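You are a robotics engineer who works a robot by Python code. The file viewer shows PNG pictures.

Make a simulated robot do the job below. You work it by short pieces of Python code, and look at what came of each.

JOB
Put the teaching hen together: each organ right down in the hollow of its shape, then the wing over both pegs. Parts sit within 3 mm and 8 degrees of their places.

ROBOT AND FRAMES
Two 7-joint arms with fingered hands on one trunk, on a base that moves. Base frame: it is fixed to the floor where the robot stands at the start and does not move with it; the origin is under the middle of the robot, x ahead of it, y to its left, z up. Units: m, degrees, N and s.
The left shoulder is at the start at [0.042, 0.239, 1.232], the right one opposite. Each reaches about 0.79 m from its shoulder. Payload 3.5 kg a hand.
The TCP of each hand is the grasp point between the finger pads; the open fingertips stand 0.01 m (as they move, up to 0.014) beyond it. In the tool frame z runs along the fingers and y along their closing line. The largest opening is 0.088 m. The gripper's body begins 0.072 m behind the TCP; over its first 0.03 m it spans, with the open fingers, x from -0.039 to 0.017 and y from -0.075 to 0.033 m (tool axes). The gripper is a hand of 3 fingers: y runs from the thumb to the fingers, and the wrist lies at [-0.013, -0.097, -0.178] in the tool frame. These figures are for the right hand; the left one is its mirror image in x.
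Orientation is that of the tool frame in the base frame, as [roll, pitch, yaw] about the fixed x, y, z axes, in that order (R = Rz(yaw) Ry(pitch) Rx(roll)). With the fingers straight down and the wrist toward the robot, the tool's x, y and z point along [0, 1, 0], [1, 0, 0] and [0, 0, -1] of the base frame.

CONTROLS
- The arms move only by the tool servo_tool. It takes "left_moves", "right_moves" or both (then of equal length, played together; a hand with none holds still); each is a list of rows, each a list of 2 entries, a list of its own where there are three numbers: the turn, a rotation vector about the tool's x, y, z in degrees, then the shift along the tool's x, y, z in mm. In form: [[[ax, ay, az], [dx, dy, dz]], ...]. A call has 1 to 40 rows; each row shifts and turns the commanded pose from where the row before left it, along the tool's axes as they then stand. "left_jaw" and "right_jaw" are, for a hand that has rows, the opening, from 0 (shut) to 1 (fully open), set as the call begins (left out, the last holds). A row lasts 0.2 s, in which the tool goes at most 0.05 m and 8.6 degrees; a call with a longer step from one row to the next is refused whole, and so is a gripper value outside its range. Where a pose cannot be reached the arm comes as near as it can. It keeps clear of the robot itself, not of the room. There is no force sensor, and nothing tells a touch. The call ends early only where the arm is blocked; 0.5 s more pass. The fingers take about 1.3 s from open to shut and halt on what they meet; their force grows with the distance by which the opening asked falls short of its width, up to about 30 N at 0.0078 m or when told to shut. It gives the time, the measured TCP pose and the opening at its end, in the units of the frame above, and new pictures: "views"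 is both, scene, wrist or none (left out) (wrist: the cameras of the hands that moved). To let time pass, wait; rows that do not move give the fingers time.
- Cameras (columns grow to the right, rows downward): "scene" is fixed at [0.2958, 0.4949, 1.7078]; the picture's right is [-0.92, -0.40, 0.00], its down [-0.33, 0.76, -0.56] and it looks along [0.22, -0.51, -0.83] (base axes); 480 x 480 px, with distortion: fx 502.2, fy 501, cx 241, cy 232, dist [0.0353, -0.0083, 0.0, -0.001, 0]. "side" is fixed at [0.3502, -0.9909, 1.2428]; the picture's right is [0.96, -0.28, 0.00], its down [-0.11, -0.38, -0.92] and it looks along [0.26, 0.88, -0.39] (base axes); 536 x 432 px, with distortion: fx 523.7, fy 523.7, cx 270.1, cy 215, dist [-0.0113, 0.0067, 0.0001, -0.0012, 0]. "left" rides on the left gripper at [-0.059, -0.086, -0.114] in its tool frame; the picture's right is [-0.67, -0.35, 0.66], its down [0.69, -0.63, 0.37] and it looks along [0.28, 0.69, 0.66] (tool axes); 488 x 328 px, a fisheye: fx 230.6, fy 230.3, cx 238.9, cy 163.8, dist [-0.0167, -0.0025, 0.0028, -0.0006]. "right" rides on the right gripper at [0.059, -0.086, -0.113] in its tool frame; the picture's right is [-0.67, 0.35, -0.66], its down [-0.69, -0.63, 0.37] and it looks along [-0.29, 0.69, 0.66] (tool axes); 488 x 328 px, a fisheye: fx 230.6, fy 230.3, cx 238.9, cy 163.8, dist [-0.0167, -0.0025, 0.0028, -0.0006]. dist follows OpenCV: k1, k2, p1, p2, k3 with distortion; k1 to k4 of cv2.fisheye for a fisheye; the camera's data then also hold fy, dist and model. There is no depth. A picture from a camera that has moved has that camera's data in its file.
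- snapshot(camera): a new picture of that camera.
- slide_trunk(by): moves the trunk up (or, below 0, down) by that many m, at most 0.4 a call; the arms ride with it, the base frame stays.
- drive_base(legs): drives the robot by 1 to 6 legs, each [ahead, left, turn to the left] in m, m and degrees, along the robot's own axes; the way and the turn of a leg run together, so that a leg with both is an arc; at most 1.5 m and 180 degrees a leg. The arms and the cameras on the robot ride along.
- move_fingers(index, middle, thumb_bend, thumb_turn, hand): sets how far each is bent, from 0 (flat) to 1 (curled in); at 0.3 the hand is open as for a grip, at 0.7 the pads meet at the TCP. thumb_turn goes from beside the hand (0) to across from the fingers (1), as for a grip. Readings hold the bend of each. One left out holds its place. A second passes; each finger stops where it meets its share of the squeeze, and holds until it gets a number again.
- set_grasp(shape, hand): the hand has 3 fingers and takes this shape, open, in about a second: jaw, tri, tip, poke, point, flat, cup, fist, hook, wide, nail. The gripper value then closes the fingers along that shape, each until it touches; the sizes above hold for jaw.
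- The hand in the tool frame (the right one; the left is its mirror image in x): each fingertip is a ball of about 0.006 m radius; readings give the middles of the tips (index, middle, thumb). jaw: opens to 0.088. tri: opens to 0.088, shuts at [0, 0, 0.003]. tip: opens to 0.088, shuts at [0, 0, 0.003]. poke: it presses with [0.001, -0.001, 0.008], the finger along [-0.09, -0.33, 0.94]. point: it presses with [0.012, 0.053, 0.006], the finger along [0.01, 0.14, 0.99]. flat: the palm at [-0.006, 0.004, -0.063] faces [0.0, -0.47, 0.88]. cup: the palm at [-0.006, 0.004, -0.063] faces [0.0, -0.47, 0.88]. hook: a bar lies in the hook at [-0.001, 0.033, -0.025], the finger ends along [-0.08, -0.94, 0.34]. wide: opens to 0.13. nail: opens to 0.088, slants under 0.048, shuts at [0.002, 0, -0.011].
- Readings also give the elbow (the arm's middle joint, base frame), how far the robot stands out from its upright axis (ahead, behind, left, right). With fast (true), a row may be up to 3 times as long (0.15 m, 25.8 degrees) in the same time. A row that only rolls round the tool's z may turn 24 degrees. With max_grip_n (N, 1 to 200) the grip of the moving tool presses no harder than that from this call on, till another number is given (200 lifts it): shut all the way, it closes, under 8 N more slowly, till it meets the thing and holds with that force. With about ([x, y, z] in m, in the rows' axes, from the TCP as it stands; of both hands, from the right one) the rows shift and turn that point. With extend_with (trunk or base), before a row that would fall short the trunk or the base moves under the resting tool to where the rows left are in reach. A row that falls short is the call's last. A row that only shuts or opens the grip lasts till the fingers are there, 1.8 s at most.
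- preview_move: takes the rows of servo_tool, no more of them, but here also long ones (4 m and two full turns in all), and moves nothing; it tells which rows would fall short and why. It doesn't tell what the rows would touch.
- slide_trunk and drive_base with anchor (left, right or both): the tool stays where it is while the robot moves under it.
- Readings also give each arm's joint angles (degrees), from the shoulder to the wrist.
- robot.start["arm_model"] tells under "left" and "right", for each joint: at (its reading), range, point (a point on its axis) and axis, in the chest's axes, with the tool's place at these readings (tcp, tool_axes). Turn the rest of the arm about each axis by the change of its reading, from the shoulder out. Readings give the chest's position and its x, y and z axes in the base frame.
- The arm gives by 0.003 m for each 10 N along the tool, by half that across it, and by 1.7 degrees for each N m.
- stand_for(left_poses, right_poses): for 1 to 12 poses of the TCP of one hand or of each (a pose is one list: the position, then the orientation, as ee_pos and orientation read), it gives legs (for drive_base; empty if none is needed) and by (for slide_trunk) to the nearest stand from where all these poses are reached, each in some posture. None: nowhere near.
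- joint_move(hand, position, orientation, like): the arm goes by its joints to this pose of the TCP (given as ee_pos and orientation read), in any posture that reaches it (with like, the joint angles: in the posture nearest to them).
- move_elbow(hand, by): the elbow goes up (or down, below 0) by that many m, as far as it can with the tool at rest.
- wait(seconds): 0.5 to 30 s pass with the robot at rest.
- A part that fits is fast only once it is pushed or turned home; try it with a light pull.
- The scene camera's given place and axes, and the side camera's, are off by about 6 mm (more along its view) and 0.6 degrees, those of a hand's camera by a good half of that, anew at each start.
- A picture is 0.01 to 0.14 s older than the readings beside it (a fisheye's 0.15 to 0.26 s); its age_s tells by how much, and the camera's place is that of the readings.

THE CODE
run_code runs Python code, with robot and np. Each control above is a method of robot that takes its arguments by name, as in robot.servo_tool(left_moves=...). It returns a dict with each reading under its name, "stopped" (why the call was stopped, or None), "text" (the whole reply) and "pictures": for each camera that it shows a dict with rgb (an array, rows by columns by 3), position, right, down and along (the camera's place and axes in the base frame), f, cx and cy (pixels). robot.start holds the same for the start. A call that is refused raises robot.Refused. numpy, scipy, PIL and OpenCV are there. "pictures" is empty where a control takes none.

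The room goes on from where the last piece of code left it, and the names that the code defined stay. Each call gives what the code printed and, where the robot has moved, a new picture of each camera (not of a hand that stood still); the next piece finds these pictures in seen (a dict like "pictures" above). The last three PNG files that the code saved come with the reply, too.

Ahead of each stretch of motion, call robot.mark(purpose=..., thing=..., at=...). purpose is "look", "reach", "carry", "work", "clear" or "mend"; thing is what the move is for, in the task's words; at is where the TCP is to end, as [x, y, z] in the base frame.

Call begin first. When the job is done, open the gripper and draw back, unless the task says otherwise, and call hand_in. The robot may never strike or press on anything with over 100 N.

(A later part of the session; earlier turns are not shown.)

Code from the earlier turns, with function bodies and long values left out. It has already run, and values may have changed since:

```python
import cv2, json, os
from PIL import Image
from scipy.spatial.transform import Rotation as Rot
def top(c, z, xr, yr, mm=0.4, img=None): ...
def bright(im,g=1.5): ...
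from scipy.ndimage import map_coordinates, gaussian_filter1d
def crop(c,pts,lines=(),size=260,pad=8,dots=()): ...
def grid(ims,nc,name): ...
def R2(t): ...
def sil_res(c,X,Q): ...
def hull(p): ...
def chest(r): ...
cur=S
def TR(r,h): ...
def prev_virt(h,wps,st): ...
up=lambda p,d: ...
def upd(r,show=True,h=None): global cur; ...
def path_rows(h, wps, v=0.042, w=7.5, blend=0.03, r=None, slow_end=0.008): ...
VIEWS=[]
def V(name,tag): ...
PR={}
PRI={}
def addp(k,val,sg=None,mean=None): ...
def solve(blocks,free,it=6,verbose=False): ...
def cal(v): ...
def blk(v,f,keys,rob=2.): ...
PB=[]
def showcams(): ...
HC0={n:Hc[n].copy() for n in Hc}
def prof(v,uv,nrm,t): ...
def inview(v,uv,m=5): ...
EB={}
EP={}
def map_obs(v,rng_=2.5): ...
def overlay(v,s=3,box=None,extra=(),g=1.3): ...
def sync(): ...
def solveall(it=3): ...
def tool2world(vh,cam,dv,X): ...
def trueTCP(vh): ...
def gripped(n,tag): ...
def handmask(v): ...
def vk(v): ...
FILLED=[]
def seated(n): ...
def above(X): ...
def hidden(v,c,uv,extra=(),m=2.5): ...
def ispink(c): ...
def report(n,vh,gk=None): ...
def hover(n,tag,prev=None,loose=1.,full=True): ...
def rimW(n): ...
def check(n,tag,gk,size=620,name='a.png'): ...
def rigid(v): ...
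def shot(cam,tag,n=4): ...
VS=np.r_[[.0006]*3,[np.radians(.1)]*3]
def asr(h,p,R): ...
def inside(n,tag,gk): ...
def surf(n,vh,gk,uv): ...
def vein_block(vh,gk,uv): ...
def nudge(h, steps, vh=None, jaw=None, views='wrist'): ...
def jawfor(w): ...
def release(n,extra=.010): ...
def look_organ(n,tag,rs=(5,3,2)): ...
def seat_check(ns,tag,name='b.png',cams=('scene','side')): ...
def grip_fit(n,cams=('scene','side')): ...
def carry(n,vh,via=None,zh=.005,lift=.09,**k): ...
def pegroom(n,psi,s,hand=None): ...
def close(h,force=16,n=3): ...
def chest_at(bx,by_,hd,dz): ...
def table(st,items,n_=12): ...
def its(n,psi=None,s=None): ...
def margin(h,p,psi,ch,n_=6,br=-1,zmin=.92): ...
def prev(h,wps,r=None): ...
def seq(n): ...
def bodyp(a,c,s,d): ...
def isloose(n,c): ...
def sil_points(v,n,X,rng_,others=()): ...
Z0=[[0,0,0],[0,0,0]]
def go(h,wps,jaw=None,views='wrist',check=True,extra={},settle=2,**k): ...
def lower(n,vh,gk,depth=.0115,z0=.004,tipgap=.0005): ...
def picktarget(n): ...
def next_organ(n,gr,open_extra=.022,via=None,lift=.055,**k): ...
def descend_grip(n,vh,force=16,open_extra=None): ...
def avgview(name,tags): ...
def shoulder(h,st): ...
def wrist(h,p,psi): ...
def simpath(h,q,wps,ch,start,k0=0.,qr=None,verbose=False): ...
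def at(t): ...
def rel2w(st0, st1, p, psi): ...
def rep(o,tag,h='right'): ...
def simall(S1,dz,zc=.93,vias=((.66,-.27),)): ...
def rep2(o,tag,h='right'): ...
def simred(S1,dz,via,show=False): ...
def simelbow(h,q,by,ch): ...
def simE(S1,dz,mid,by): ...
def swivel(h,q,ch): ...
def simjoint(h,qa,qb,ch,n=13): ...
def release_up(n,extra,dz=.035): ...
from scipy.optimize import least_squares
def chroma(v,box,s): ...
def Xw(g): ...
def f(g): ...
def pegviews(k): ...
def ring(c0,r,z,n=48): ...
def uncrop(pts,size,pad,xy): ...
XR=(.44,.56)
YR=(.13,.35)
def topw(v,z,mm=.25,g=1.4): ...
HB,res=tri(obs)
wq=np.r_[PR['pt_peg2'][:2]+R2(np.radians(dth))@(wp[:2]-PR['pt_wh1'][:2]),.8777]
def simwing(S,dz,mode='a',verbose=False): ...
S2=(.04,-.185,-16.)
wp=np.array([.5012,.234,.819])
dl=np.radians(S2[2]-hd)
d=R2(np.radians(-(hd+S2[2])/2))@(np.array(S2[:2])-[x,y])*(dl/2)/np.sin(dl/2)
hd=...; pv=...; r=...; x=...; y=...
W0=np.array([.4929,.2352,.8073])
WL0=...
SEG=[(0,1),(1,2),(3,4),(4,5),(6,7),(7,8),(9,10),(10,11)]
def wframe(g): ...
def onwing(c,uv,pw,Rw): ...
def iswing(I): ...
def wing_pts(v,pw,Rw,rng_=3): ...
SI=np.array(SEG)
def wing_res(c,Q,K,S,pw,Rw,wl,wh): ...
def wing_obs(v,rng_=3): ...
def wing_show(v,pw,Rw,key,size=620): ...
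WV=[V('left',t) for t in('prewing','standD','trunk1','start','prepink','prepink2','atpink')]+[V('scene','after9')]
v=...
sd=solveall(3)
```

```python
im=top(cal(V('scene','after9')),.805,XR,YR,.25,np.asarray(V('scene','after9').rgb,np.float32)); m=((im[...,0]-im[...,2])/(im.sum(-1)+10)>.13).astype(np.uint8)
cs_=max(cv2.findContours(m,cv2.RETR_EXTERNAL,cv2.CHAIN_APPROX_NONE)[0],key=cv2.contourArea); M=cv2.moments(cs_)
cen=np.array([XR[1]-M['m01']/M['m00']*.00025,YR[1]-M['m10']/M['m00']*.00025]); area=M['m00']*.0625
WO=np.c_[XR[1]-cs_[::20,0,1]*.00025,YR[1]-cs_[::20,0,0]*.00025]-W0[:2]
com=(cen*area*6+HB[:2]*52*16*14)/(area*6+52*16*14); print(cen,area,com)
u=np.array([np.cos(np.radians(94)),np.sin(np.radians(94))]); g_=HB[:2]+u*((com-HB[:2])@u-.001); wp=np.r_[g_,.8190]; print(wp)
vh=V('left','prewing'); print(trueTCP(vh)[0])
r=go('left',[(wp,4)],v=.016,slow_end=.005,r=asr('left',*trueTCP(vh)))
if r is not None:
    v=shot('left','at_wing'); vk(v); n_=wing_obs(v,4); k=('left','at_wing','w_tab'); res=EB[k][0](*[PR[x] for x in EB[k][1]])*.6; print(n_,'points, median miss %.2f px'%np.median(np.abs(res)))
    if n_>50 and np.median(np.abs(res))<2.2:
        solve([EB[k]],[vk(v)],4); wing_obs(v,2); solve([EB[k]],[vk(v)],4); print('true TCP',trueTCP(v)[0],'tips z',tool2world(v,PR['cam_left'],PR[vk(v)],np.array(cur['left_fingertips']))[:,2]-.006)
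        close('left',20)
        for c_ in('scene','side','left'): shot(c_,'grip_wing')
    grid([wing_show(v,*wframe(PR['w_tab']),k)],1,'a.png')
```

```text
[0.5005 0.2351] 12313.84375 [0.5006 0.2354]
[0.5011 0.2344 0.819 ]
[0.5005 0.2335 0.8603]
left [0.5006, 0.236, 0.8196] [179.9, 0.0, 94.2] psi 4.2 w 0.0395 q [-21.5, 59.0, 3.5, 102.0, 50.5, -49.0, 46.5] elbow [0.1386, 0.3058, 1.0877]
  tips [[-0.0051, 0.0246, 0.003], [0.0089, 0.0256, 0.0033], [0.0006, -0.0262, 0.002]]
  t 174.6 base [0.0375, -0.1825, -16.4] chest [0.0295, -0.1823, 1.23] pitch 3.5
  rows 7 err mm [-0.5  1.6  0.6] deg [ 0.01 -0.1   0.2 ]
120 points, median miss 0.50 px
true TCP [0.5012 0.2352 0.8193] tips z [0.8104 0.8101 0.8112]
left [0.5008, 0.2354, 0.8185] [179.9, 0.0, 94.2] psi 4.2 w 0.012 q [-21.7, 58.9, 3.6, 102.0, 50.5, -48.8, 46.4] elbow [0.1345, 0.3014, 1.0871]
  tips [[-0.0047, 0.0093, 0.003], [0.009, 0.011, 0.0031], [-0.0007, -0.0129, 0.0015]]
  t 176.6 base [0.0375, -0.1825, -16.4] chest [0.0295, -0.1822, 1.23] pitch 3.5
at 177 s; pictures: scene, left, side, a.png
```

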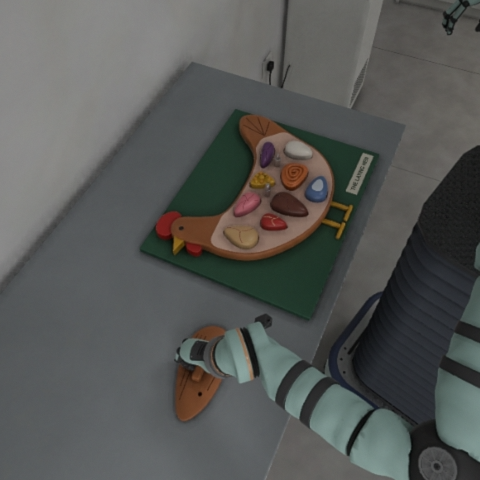

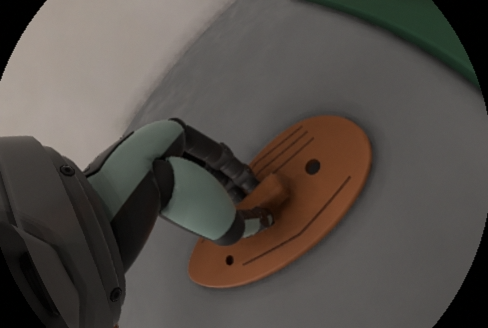

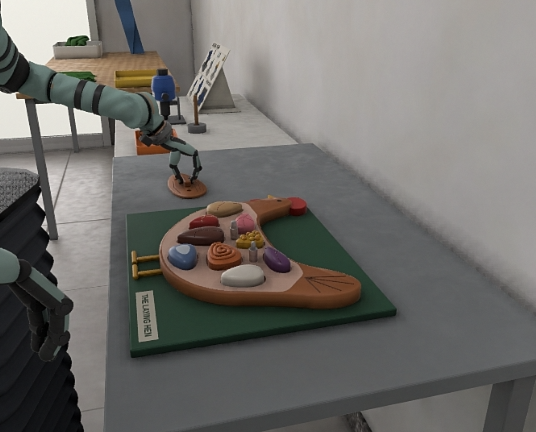

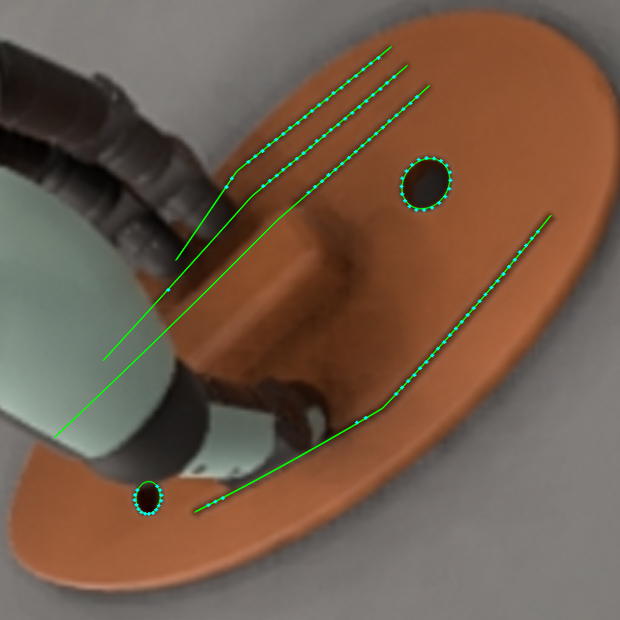

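```python
def wing_world(vh,G):
    p,R=trueTCP(vh); return p+R@G[0],R@G[1]
def wing_fit(vh,G,rs=(6,4,2.5,2),others=(),show=True):
    p,R=trueTCP(vh)
    for rg_ in rs:
        O=[(v,cal(v),*wing_pts(v,p+R@G[0],R@G[1],rg_ if v.fish else min(rg_,2.5))) for v in[vh]+list(others)]; O=[o_ for o_ in O if len(o_[2])>4]
        mk=lambda x:(G[0]+x[:3],Rot.from_rotvec(x[3:]).as_matrix()@G[1])
        def f(x):
            g=mk(x); return np.concatenate([wing_res(c,Q,K,S,p+R@g[0],R@g[1],PR['wl'],PR['whole'])/(.3 if v.fish else .6) for v,c,Q,K,S in O]+[x/np.r_[[.01]*3,[.2]*3]])
        s=least_squares(f,np.zeros(6),x_scale=[.001]*3+[.02]*3,loss='cauchy',f_scale=1.5); G=mk(s.x)
    for v,c,Q,K,S in O: EP[(v.name,v.tag,'wing')]=Q
    sd=np.sqrt(np.diag(np.linalg.inv(s.jac.T@s.jac)))
    print('wing in hand',(G[0]*1000).round(1),'tilt',np.degrees([np.arctan2(G[1][1,2],-G[1][2,2]),np.arctan2(G[1][0,2],-G[1][2,2])]).round(2),'yaw %.2f'%np.degrees(np.arctan2(G[1][0,0],G[1][1,0])),'n',[len(o_[2]) for o_ in O],'rms %.2f'%np.std(s.fun),'sd',(sd[:3]*1000).round(2),np.degrees(sd[3:]).round(2))
    return G
THK=.006; ZS=.8600
def wing_goal(zb):
    H_=PR['whole'].reshape(2,3)[:,:2]; P=np.array([PR['pt_peg2'][:2],PR['pt_peg1'][:2]]); a_=H_[1]-H_[0]; b_=P[1]-P[0]; th=np.arctan2(b_[1],b_[0])-np.arctan2(a_[1],a_[0])
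    return np.r_[P.mean(0)-R2(th)@H_.mean(0),zb+THK],Rot.from_euler('z',th).as_matrix()
def wing_target(G,zb):
    pw,Rw=wing_goal(zb); R=Rw@G[1].T; return pw-R@G[0],R
def wing_report(pw,Rw):
    for h_,k,nm in zip(PR['whole'].reshape(2,3),(2,1),('big','small')):
        X=pw+Rw@np.r_[h_[:2],-THK]; print(' ',nm,'hole off mm',((X[:2]-PR['pt_peg%d'%k][:2])*1000).round(2),'underside z %.4f'%X[2],'(over pin top %.1f, over shoulder %.1f)'%((X[2]-.873)*1000,(X[2]-ZS)*1000))
    print('  tilt about x,y',np.degrees([-Rw[1,2],Rw[0,2]]).round(2))
vh=V('left','grip_wing'); vk(vh); vh.occ=[]; vh.filled=list(FILLED); map_obs(vh,3); solve(list(EB.values()),[vk(vh)],3)
p,R=trueTCP(vh); pw,Rw=wframe(PR['w_tab']); G=wing_fit(vh,(R.T@(pw-p),R.T@Rw)); print(wing_world(vh,G)[0]-pw)
grid([wing_show(vh,*wing_world(vh,G),('left','grip_wing','wing'))],1,'a.png')
pt,Rt=wing_target(G,.873+.008); print(pt,Rot.from_matrix(Rt).as_euler('xyz',degrees=True)); print(PR['pt_peg1'],PR['pt_peg2'])
wps=[(up(p,.10),R),((.545,.03,.935),-88),(up(pt,.035),Rt),(pt,Rt)]
o=simpath('left',cur['left_joint angles'],wps+[(up(pt,-.022),Rt)],chest(cur),(p,R)); rep(o,'carry','left')
rows=path_rows('left',wps,blend=.035,r=asr('left',p,R)); print(len(rows),robot.preview_move(left_moves=rows[:40])['text'])
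```

```text
wing in hand [ 0.4 -9.7 11.1] tilt [ 0.27 -0.07] yaw -4.25 n [145] rms 0.43 sd [0.11 0.15 0.27] [0.29 0.36 0.22]
[-0.0017 -0.0001 -0.0008]
[ 0.5264 -0.2087  0.8982] [179.7295   0.0742 -91.4038]
[ 0.5419 -0.2544  0.8727] [ 0.5305 -0.1641  0.8732]
  carry        err 0.0001 minmarg 13 lowest elbow [0.136 0.312 1.095] end q [64, 17, -50, 42, 137, -139, -78] [ 0.415 -0.033  1.107]
30 every row is in reach
left fingertips at the last pose, as now bent (base frame): [[0.517, -0.203, 0.895], [0.516, -0.217, 0.895], [0.54, -0.208, 0.896]]
at 177 s; pictures: scene, side, a.png
```

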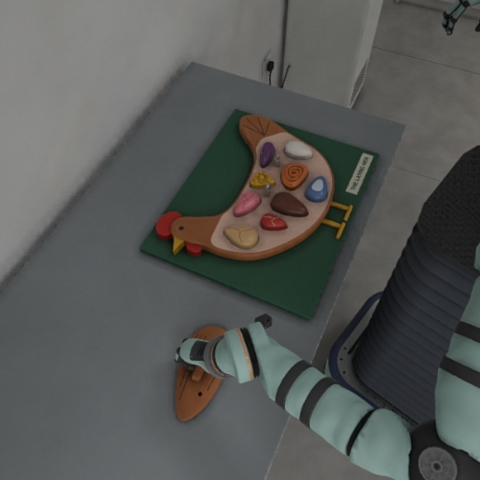

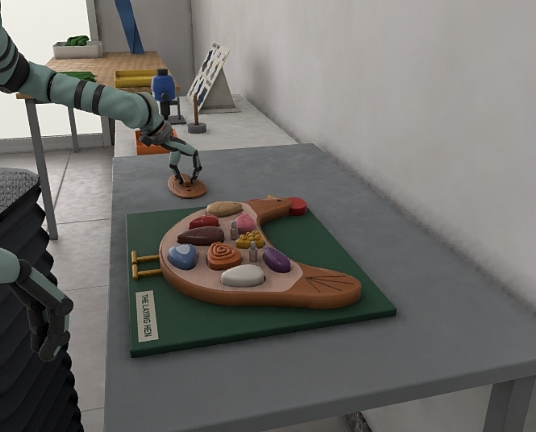

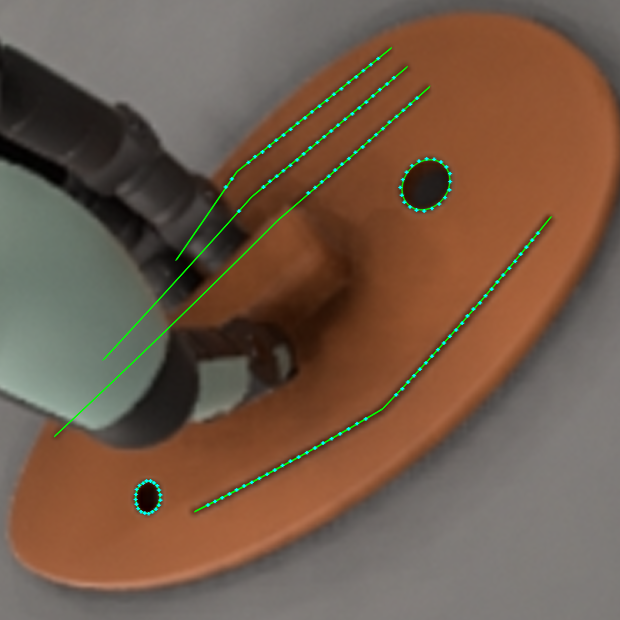

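```python
vsd,vsc=V('side','grip_wing'),V('scene','grip_wing'); DZS={}
for n in FILLED:
    X=above(seated(n)); c=cal(vsd); q,_=sil_points(vsd,n,X,2.5); h_=hull(c.proj(X)); ctr=h_.mean(0)
    if len(q): q=q[q[:,1]<np.interp(q[:,0],[h_[:,0].min(),h_[:,0].max()],[h_[h_[:,0].argmin(),1],h_[h_[:,0].argmax(),1]])-3]
    if len(q)>3:
        s=least_squares(lambda d:sil_res(c,X+[0,0,d[0]/1000],q),[0.],loss='soft_l1',f_scale=.4); DZS[n]=round(float(s.x[0]),1)
    print(n,len(q),DZS.get(n))
if max(DZS.values())<2.0:
    robot.mark(purpose='carry',thing='wing',at=[float(v) for v in wing_target(G,ZS)[0]])
    r=go('left',wps,blend=.035,r=asr('left',p,R))
    if r is not None:
        vs=[shot(k,'hov_wing') for k in('scene','side','left')]; vh=vs[2]; vk(vh)
        G=wing_fit(vh,G); wing_report(*wing_world(vh,G))
```

```text
pink 22 0.1
brown 33 2.7
orange 27 1.3
purple 16 1.7
white 34 0.8
blue 9 1.6
yellow 19 0.9
red 20 0.7
tan 26 1.3
at 177 s; pictures: none, as the robot has not moved
```

```python
order=[t for t in dict.fromkeys(v.tag for v in VIEWS)]
def after(n): 
    t={'pink':'in_pink2','tan':'in_tan3'}.get(n,'in_'+n); return order[order.index(t)+1:]
ims=[]
for n in FILLED:
    X0=seated(n); c0=np.r_[HC0[n],PR['zt'][0]]; vv=[v for v in VIEWS if v.fish and v.tag in after(n) and (v.name,v.tag,'border') in EB or v.fish and v.tag in after(n) and any(k[:2]==(v.name,v.tag) for k in EB)]
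    vv=[v for v in vv if np.linalg.norm(cal(v).pos-c0)<.33 and (c0-cal(v).pos)@cal(v).R[2]>0]+[vsd,vsc]; O=[]
    for v in vv:
        X=above(X0); c=cal(v)
        try: q,mpp=sil_points(v,n,X,2.5,others=[above(seated(m)) for m in FILLED if m!=n])
        except Exception as e: continue
        if len(q)<5: continue
        Y=X[X[:,2]>PR['zt'][0]+.004]; q=q[np.abs(sil_res(c,Y,q)-sil_res(c,X,q))<.15]
        if len(q)>=5: O.append((v,c,q,np.hypot(.35,.0004/mpp)*1.5))
    Y0=X0[X0[:,2]>PR['zt'][0]+.004]
    def f(x): 
        Y=(Y0-c0)@Rot.from_rotvec(x[3:]).as_matrix().T+c0+x[:3]; return np.concatenate([sil_res(c,Y,q)/sg for v,c,q,sg in O]+[x/np.r_[.002,.002,.01,.1,.1,.06]])
    s=least_squares(f,np.zeros(6),x_scale=[.001]*3+[.02]*3,loss='cauchy',f_scale=1.2); sd=np.sqrt(np.diag(np.linalg.inv(s.jac.T@s.jac)))
    print(n,len(O),'views',sum(len(o_[2]) for o_ in O),'pts  d mm',(s.x[:3]*1000).round(1),'rot',np.degrees(s.x[3:]).round(1),'sd',(sd[:3]*1000).round(1),np.degrees(sd[3:]).round(1))
for v in(vsd,V('right','hov_red'),V('right','hov_yellow'),V('left','hov_orange')):
    c=cal(v); h_=hull(c.proj(above(seated('brown')))); ims.append(crop(c,h_,[(h_,(0,255,0))],460,6))
for v in(vsd,V('side','preorange'),V('side','after3'),V('side','start')):
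    c=cal(v); h_=hull(c.proj(above(seated('brown')))); ims.append(crop(c,h_,[(h_,(0,255,0))] if v is not vsd else [],460,6))
grid(ims,4,'a.png')
```

```text
pink 17 views 623 pts  d mm [ 1.2 -1.1  0.3] rot [-0.7 -4.3 -0.5] sd [0.1 0.1 0.1] [0.4 0.8 0.2]
brown 16 views 618 pts  d mm [ 0.8 -0.2  1.2] rot [-2.5 -0.5 -0.2] sd [0.1 0.1 0.1] [0.5 0.3 0.3]
orange 10 views 550 pts  d mm [ 0.7 -0.9  0.1] rot [ 0.9  0.2 -2.5] sd [0.1 0.1 0.1] [0.6 0.5 0.3]
purple 8 views 287 pts  d mm [ 0.3 -0.5  1.4] rot [-0.4  2.3 -0.7] sd [0.3 0.2 0.1] [0.9 2.5 0.2]
white 6 views 113 pts  d mm [-1.6 -0.4  1.2] rot [-0.4  1.2 -0. ] sd [0.2 0.2 0.2] [1.5 0.7 0.8]
blue 7 views 125 pts  d mm [0.2 0.6 0.4] rot [-0.9 -0.  -1. ] sd [0.4 0.1 0.6] [1.3 2.6 0.8]
yellow 2 views 36 pts  d mm [-1.1  0.4  0. ] rot [ 0.  -3.5  0.1] sd [0.4 0.6 0.6] [3.6 2.5 2.4]
red 7 views 242 pts  d mm [0.5 0.  1.4] rot [ 0.6 -1.1 -2. ] sd [0.2 0.4 0.4] [2.7 1.9 0.7]
tan 3 views 93 pts  d mm [-0.8  0.5 -0.1] rot [ 5.6 -0.5  1.8] sd [0.3 0.2 0.3] [1.8 1.1 1. ]
at 177 s; pictures: a.png
```

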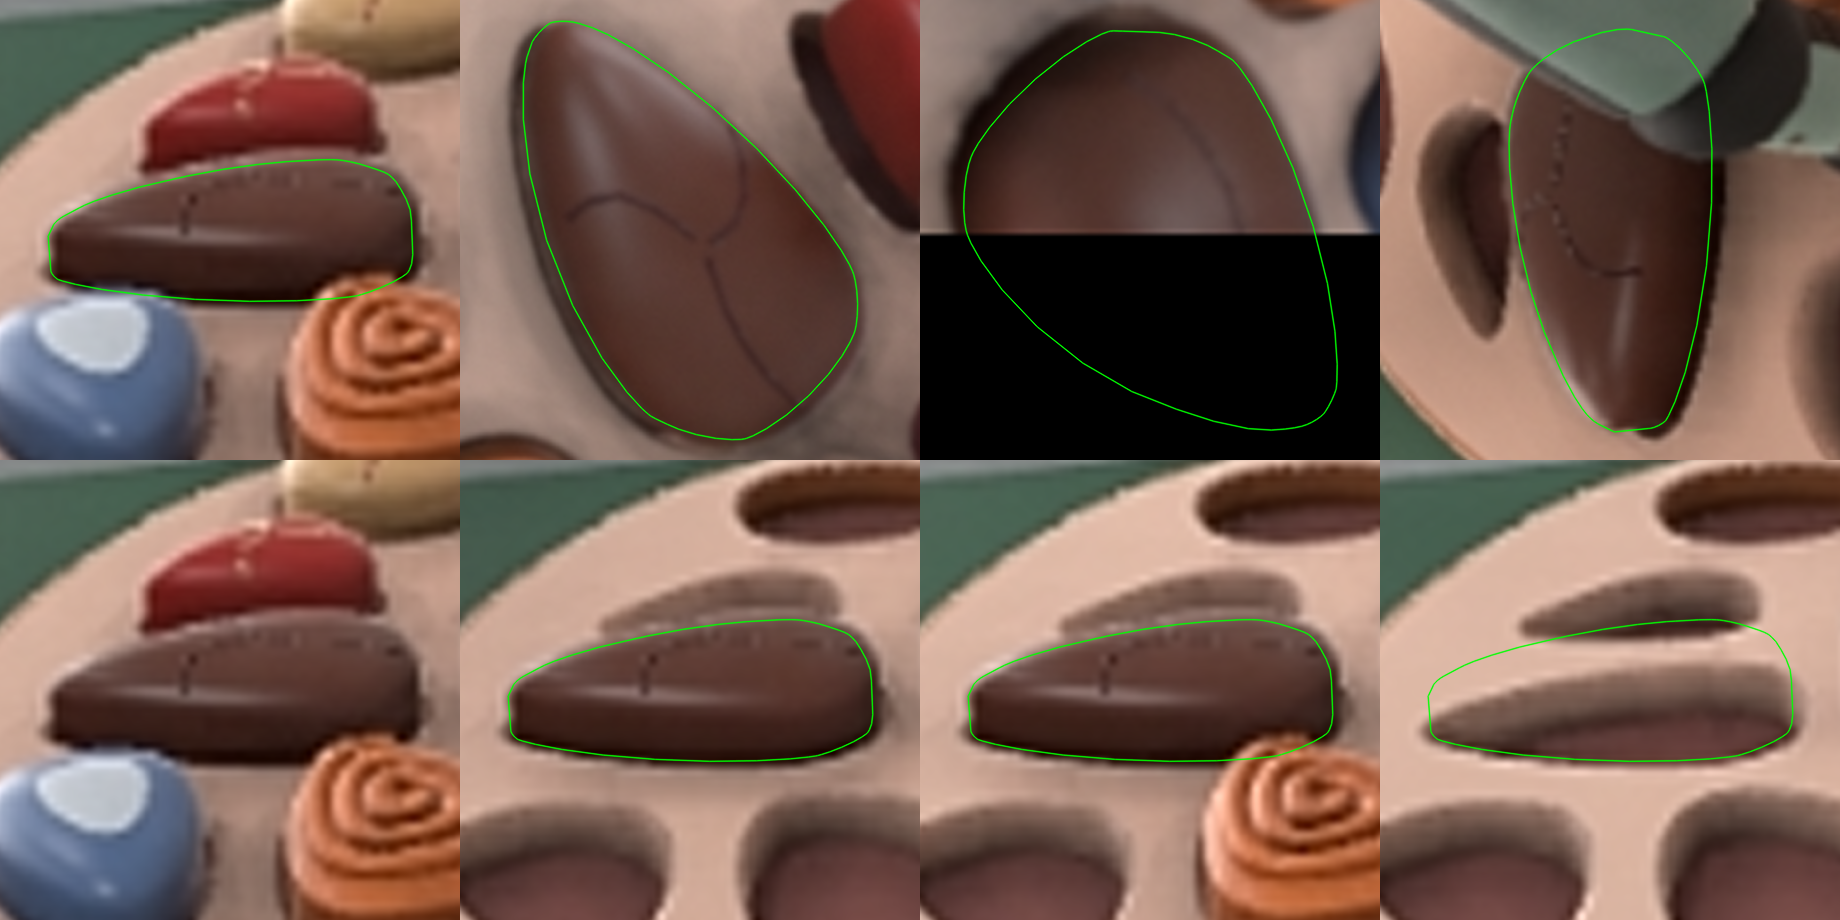

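```python
vh=V('left','grip_wing'); p,R=trueTCP(vh); pt,Rt=wing_target(G,.873+.008)
wps=[(up(p,.10),R),((.545,.03,.935),-88),(up(pt,.035),Rt),(pt,Rt)]
robot.mark(purpose='carry',thing='wing',at=[float(v) for v in wing_target(G,ZS)[0]])
r=go('left',wps,blend=.035,r=asr('left',p,R))
if r is not None:
    vs=[shot(k,'hov_wing') for k in('scene','side','left')]; vh=vs[2]; vk(vh)
    G=wing_fit(vh,G); wing_report(*wing_world(vh,G))
```

```text
left [0.5262, -0.208, 0.8981] [179.3, 0.4, -91.1] psi 178.9 w 0.0107 q [65.8, 20.8, -52.5, 47.9, 143.7, -140.2, -73.1] elbow [0.4229, -0.023, 1.1177]
  tips [[-0.0067, 0.0105, 0.0027], [0.0098, 0.0091, 0.0018], [-0.0019, -0.0131, 0.0023]]
  t 183.3 base [0.0375, -0.1825, -16.4] chest [0.0307, -0.1858, 1.2299] pitch 3.6
  rows 32 err mm [-0.2  0.7 -0.1] deg [0.34 0.42 0.31]
wing in hand [ -1.6 -11.1  10.8] tilt [1.3  0.21] yaw -0.18 n [142] rms 0.86 sd [0.1  0.18 0.31] [0.29 0.46 0.28]
  big hole off mm [-1.37  1.15] underside z 0.8815 (over pin top 8.5, over shoulder 21.5)
  small hole off mm [5.45 2.26] underside z 0.8808 (over pin top 7.8, over shoulder 20.8)
  tilt about x,y [ 0.61 -0.59]
at 183 s; pictures: scene, left, side
```

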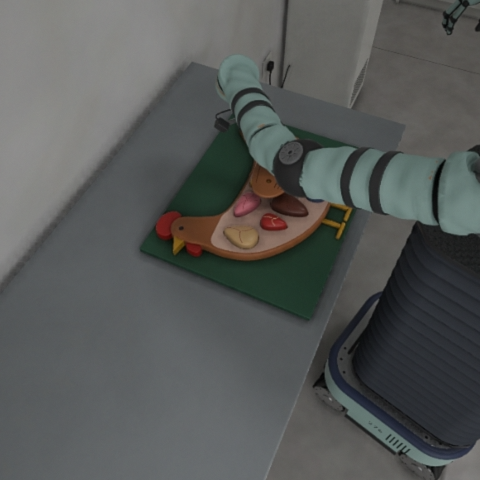

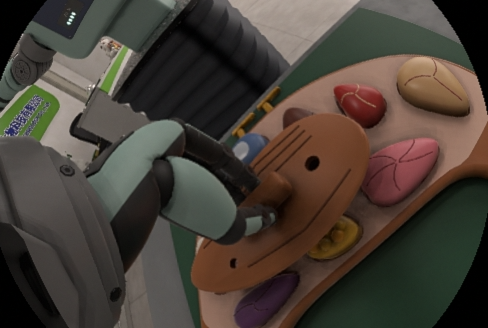

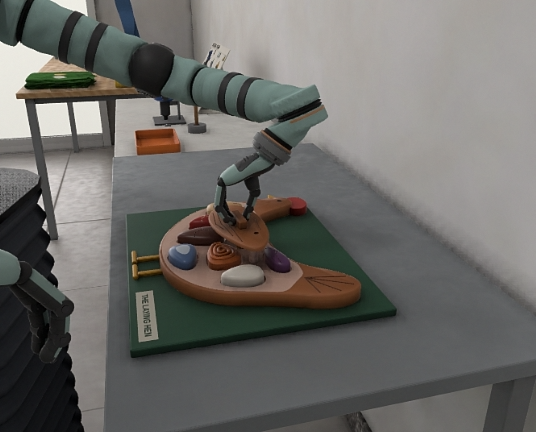

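```python
def wingbody(pw,Rw): return pw+np.vstack([np.c_[WO,np.zeros(len(WO))],np.c_[WO,np.full(len(WO),-THK)]])@Rw.T
def wing_hover(tag,G,full=True,rs=(4,2.5,2)):
    vs=[V(k,tag) for k in('scene','side','left')]; vh=vs[2]; vk(vh); G=wing_fit(vh,G,rs)
    vh.occ=[wingbody(*wing_world(vh,G))]+[above(seated(m)) for m in FILLED]; vh.filled=list(FILLED)
    for rg_ in(5,3,2): map_obs(vh,rg_); sd=solve(list(EB.values()),[vk(vh)],4)
    if full: solveall(2); map_obs(vh,2); sd=solve(list(EB.values()),[vk(vh)],3); sync()
    G=wing_fit(vh,G,(2,)); print('view',(PR[vk(vh)][:3]*1000).round(2),np.degrees(PR[vk(vh)][3:]).round(2),'sd',(sd[vk(vh)][:3]*1000).round(2))
    pw,Rw=wing_world(vh,G); wing_report(pw,Rw); return vh,G
def pegsil(c,k):
    c0=PR['pt_peg%d'%k]; rp=.003 if k==1 else .0045
    return [(hull(c.proj(np.vstack([ring(c0,.007,ZS),ring(c0,.007,.8386)]))),(255,0,255)),(hull(c.proj(np.vstack([ring(c0,rp,ZS),ring(c0,rp,.871),ring(c0,rp-.001,.873)]))),(255,0,255))]
def wing_pics(tag,vh,G):
    pw,Rw=wing_world(vh,G); ims=[];raw=[]
    for k in('scene','side','left'):
        c=cal(V(k,tag)); pr=lambda P:c.proj(pw+np.c_[P,np.zeros(len(P))]@Rw.T); L=PR['wl'].reshape(-1,2); H_=PR['whole'].reshape(2,3)
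        lines=[(pr(ring(h_,h_[2],0)[:,:2]),(0,255,0)) for h_ in H_]+[(np.vstack([x,x[::-1]]),(0,255,0)) for x in[pr(np.linspace(L[i],L[j],8)) for i,j in SEG]]+[(hull(c.proj(wingbody(pw,Rw))),(255,255,0))]+pegsil(c,1)+pegsil(c,2)
        box=c.proj(np.vstack([wingbody(pw,Rw),ring(PR['pt_peg1'],.007,.8386)]))
        if k=='scene': box=c.proj(np.vstack([ring(PR['pt_peg2'],.04,pw[2])]))
        ims.append(crop(c,box,lines,620,3,dots=[(EP.get((k,tag,'wing'),np.zeros((0,2))),(0,255,255))])); raw.append(bright(crop(c,box,[],620,3),1.2))
    grid(ims+raw,3,'a.png')
    Image.fromarray(overlay(vh,4,(150,0,488,328),[(hull(cal(vh).proj(wingbody(pw,Rw))),(255,255,0))],1.5)).save('b.png')
vh,G=wing_hover('hov_wing',G); showcams(); wing_pics('hov_wing',vh,G)
```

```text
wing in hand [ -1.6 -11.1  10.8] tilt [1.23 0.17] yaw -0.17 n [142] rms 0.83 sd [0.1  0.18 0.31] [0.29 0.45 0.28]
wing in hand [ -1.6 -11.1  10.9] tilt [1.22 0.18] yaw -0.15 n [142] rms 0.87 sd [0.1  0.18 0.32] [0.29 0.46 0.28]
view [ 0.1   0.52 -0.43] [0.06 0.03 0.02] sd [0.36 0.32 0.18]
  big hole off mm [-0.67  0.79] underside z 0.8814 (over pin top 8.4, over shoulder 21.4)
  small hole off mm [6.29 1.91] underside z 0.8807 (over pin top 7.7, over shoulder 20.7)
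  tilt about x,y [ 0.55 -0.51]
scene [-3.8 -2.6  2.4] [-0.56  0.31 -0.3 ]
side [ 1.2 -0.6 -2.7] [ 0.05 -0.34 -0.11]
right [ 0.9  2.2 -2.2] [-0.32 -0.21  0.01]
left [-4.4  1.3 -0.9] [ 0.25  0.1  -0.25]
at 183 s; pictures: a.png, b.png
```

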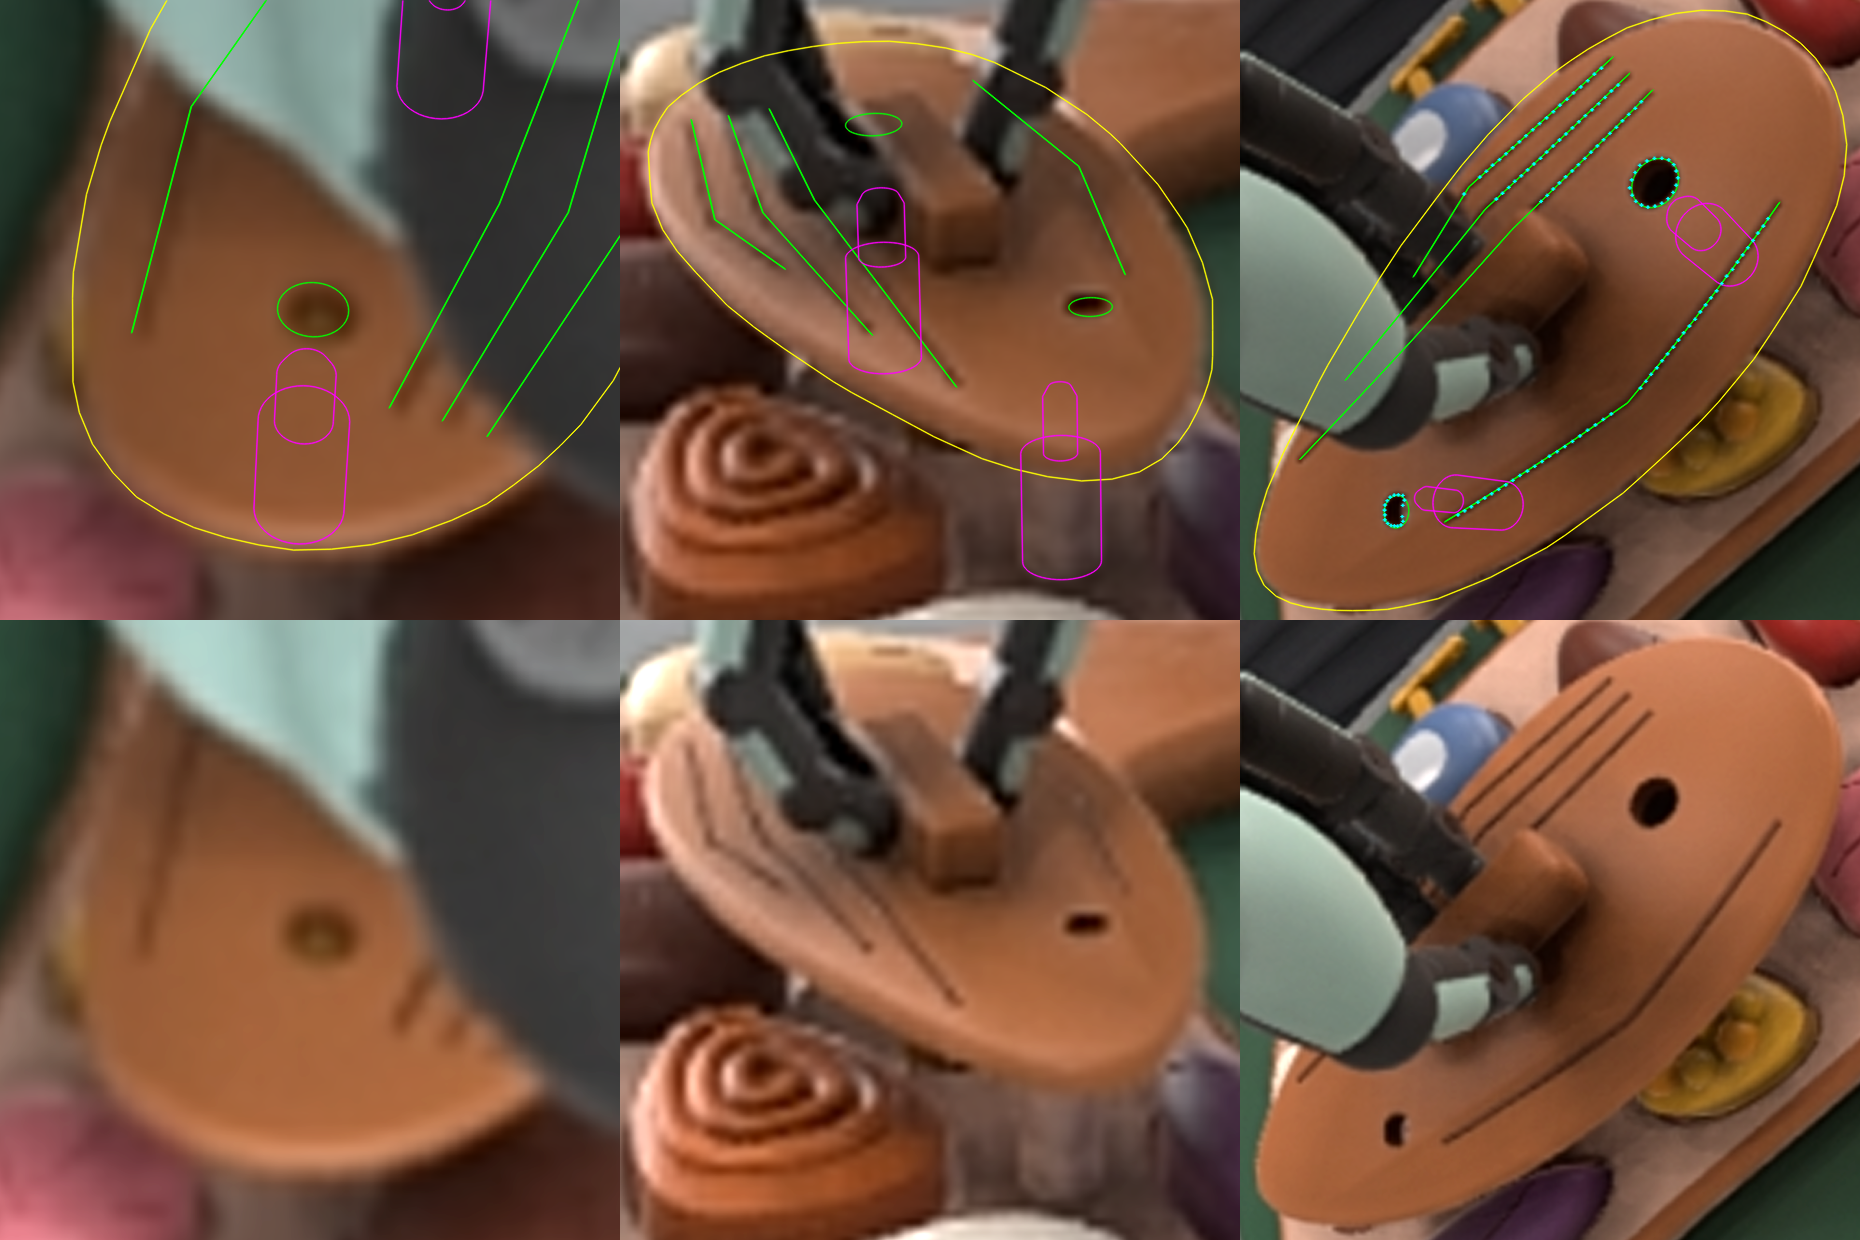

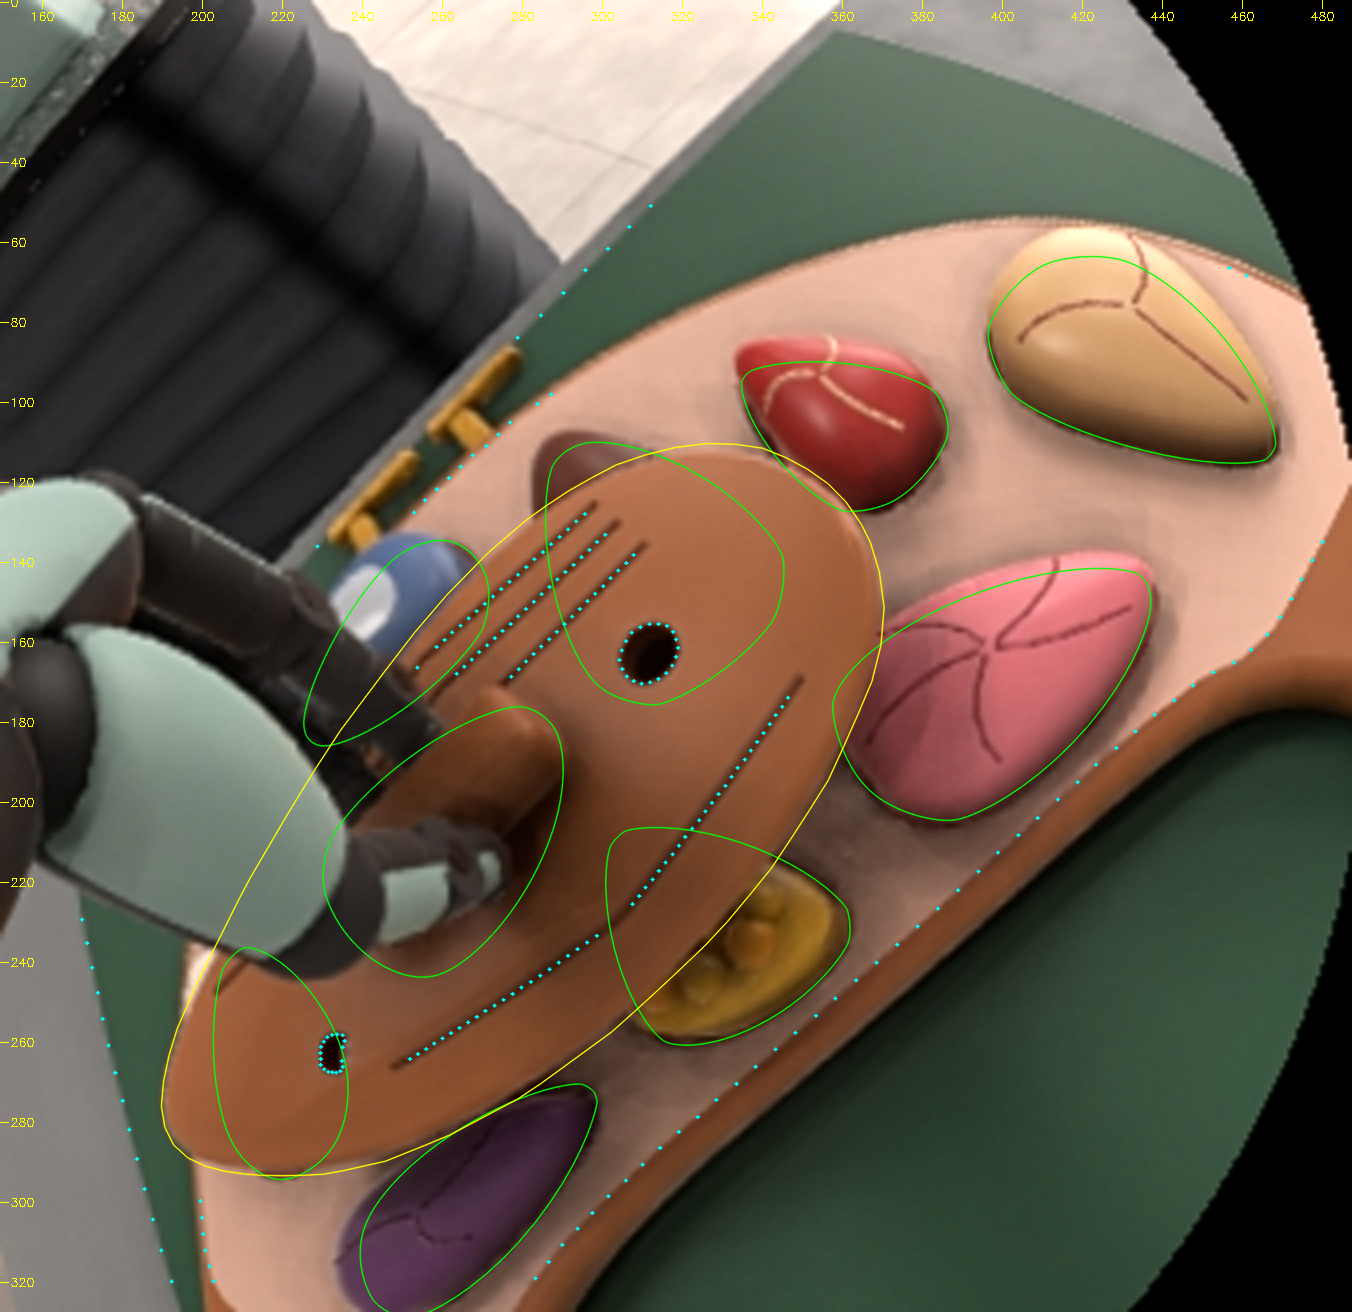

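```python
def wing_joint(tag,G,sv=.0015,wf=.5,verbose=True,use=('scene','side')):
    vh=V('left',tag); gk='gw_'+tag; G0=G
    for k in list(EB):
        if k[2]==gk: EB.pop(k)
    addp(gk,np.zeros(6),np.r_[[.01]*3,[.2]*3]); PRI[vk(vh)]=(np.zeros(6),np.r_[[sv]*3,[sv*2.8]*3])
    mk=lambda x:(G0[0]+x[:3],Rot.from_rotvec(x[3:]).as_matrix()@G0[1])
    def world(ch,dh,x):
        g=mk(x); E=tool2world(vh,ch,dh,g[0]+np.vstack([np.zeros(3),g[1].T])); return E[0],(E[1:]-E[0]).T
    for rg_ in(2.5,2):
        B=[]; pw,Rw=world(PR['cam_left'],PR[vk(vh)],PR[gk])
        for k in use+('left',):
            v=V(k,tag); Q,K,S=wing_pts(v,pw,Rw,rg_)
            if len(Q)==0: continue
            r0=wing_res(cal(v),Q,K,S,pw,Rw,PR['wl'],PR['whole']); ok=np.abs(r0)<(.55 if v.fish else 1.3); Q,K,S=Q[ok],K[ok],S[ok]; EP[(k,tag,'wing')]=Q
            if len(Q)<4: continue
            if v.fish: B.append((lambda ch,dh,x,Q=Q,K=K,S=S:wing_res(vh.adj(ch+dh),Q,K,S,*world(ch,dh,x),PR['wl'],PR['whole'])/.3,['cam_left',vk(vh),gk],1.5))
            else: B.append((lambda ch,dh,x,Q=Q,K=K,S=S,c=cal(v):wing_res(c,Q,K,S,*world(ch,dh,x),PR['wl'],PR['whole'])/wf,['cam_left',vk(vh),gk],1.5))
        sd=solve(B+list(EB.values()),[gk,vk(vh)],5); map_obs(vh,2)
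    G=mk(PR.pop(gk)); PRI.pop(gk)
    print('joint',use,'view',(PR[vk(vh)][:3]*1000).round(2),np.degrees(PR[vk(vh)][3:]).round(2),'sd',(sd[vk(vh)][:3]*1000).round(2),'n',[len(EP.get((k,tag,'wing'),[])) for k in('scene','side','left')],'in hand',(G[0]*1000).round(1),'yaw %.2f'%np.degrees(np.arctan2(G[1][0,0],G[1][1,0])))
    wing_report(*wing_world(vh,G)); return G
Gh=G
Ga=wing_joint('hov_wing',Gh,use=())
Gb=wing_joint('hov_wing',Gh,use=('scene',))
Gc=wing_joint('hov_wing',Gh,use=('side',))
G=wing_joint('hov_wing',Gh)
wing_pics('hov_wing',vh,G)
```

```text
joint () view [ 0.04  0.66 -0.34] [0.06 0.03 0.04] sd [0.64 0.46 0.2 ] n [0, 0, 136] in hand [ -1.7 -11.   11. ] yaw 0.05
  big hole off mm [-0.9   0.64] underside z 0.8811 (over pin top 8.1, over shoulder 21.1)
  small hole off mm [6.41 1.82] underside z 0.8807 (over pin top 7.7, over shoulder 20.7)
  tilt about x,y [ 0.34 -0.41]
joint ('scene',) view [-0.02  0.72 -0.25] [0.07 0.03 0.06] sd [0.5  0.41 0.18] n [15, 0, 135] in hand [ -1.6 -10.8  11.4] yaw 0.29
  big hole off mm [-1.4  0.4] underside z 0.8803 (over pin top 7.3, over shoulder 20.3)
  small hole off mm [6.3  1.67] underside z 0.8805 (over pin top 7.5, over shoulder 20.5)
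  tilt about x,y [-0.09 -0.03]
joint ('side',) view [ 0.31  0.35 -0.47] [ 0.06  0.06 -0.01] sd [0.6  0.39 0.18] n [15, 16, 136] in hand [ -1.7 -11.   11.1] yaw 0.10
  big hole off mm [-1.    0.97] underside z 0.8810 (over pin top 8.0, over shoulder 21.0)
  small hole off mm [6.33 2.16] underside z 0.8808 (over pin top 7.8, over shoulder 20.8)
  tilt about x,y [ 0.19 -0.34]
joint ('scene', 'side') view [ 0.09  0.44 -0.44] [0.07 0.03 0.02] sd [0.49 0.37 0.17] n [15, 15, 135] in hand [ -1.6 -10.8  11.4] yaw 0.28
  big hole off mm [-1.36  0.73] underside z 0.8805 (over pin top 7.5, over shoulder 20.5)
  small hole off mm [6.3  1.99] underside z 0.8807 (over pin top 7.7, over shoulder 20.7)
  tilt about x,y [-0.1  -0.08]
at 183 s; pictures: a.png, b.png
```

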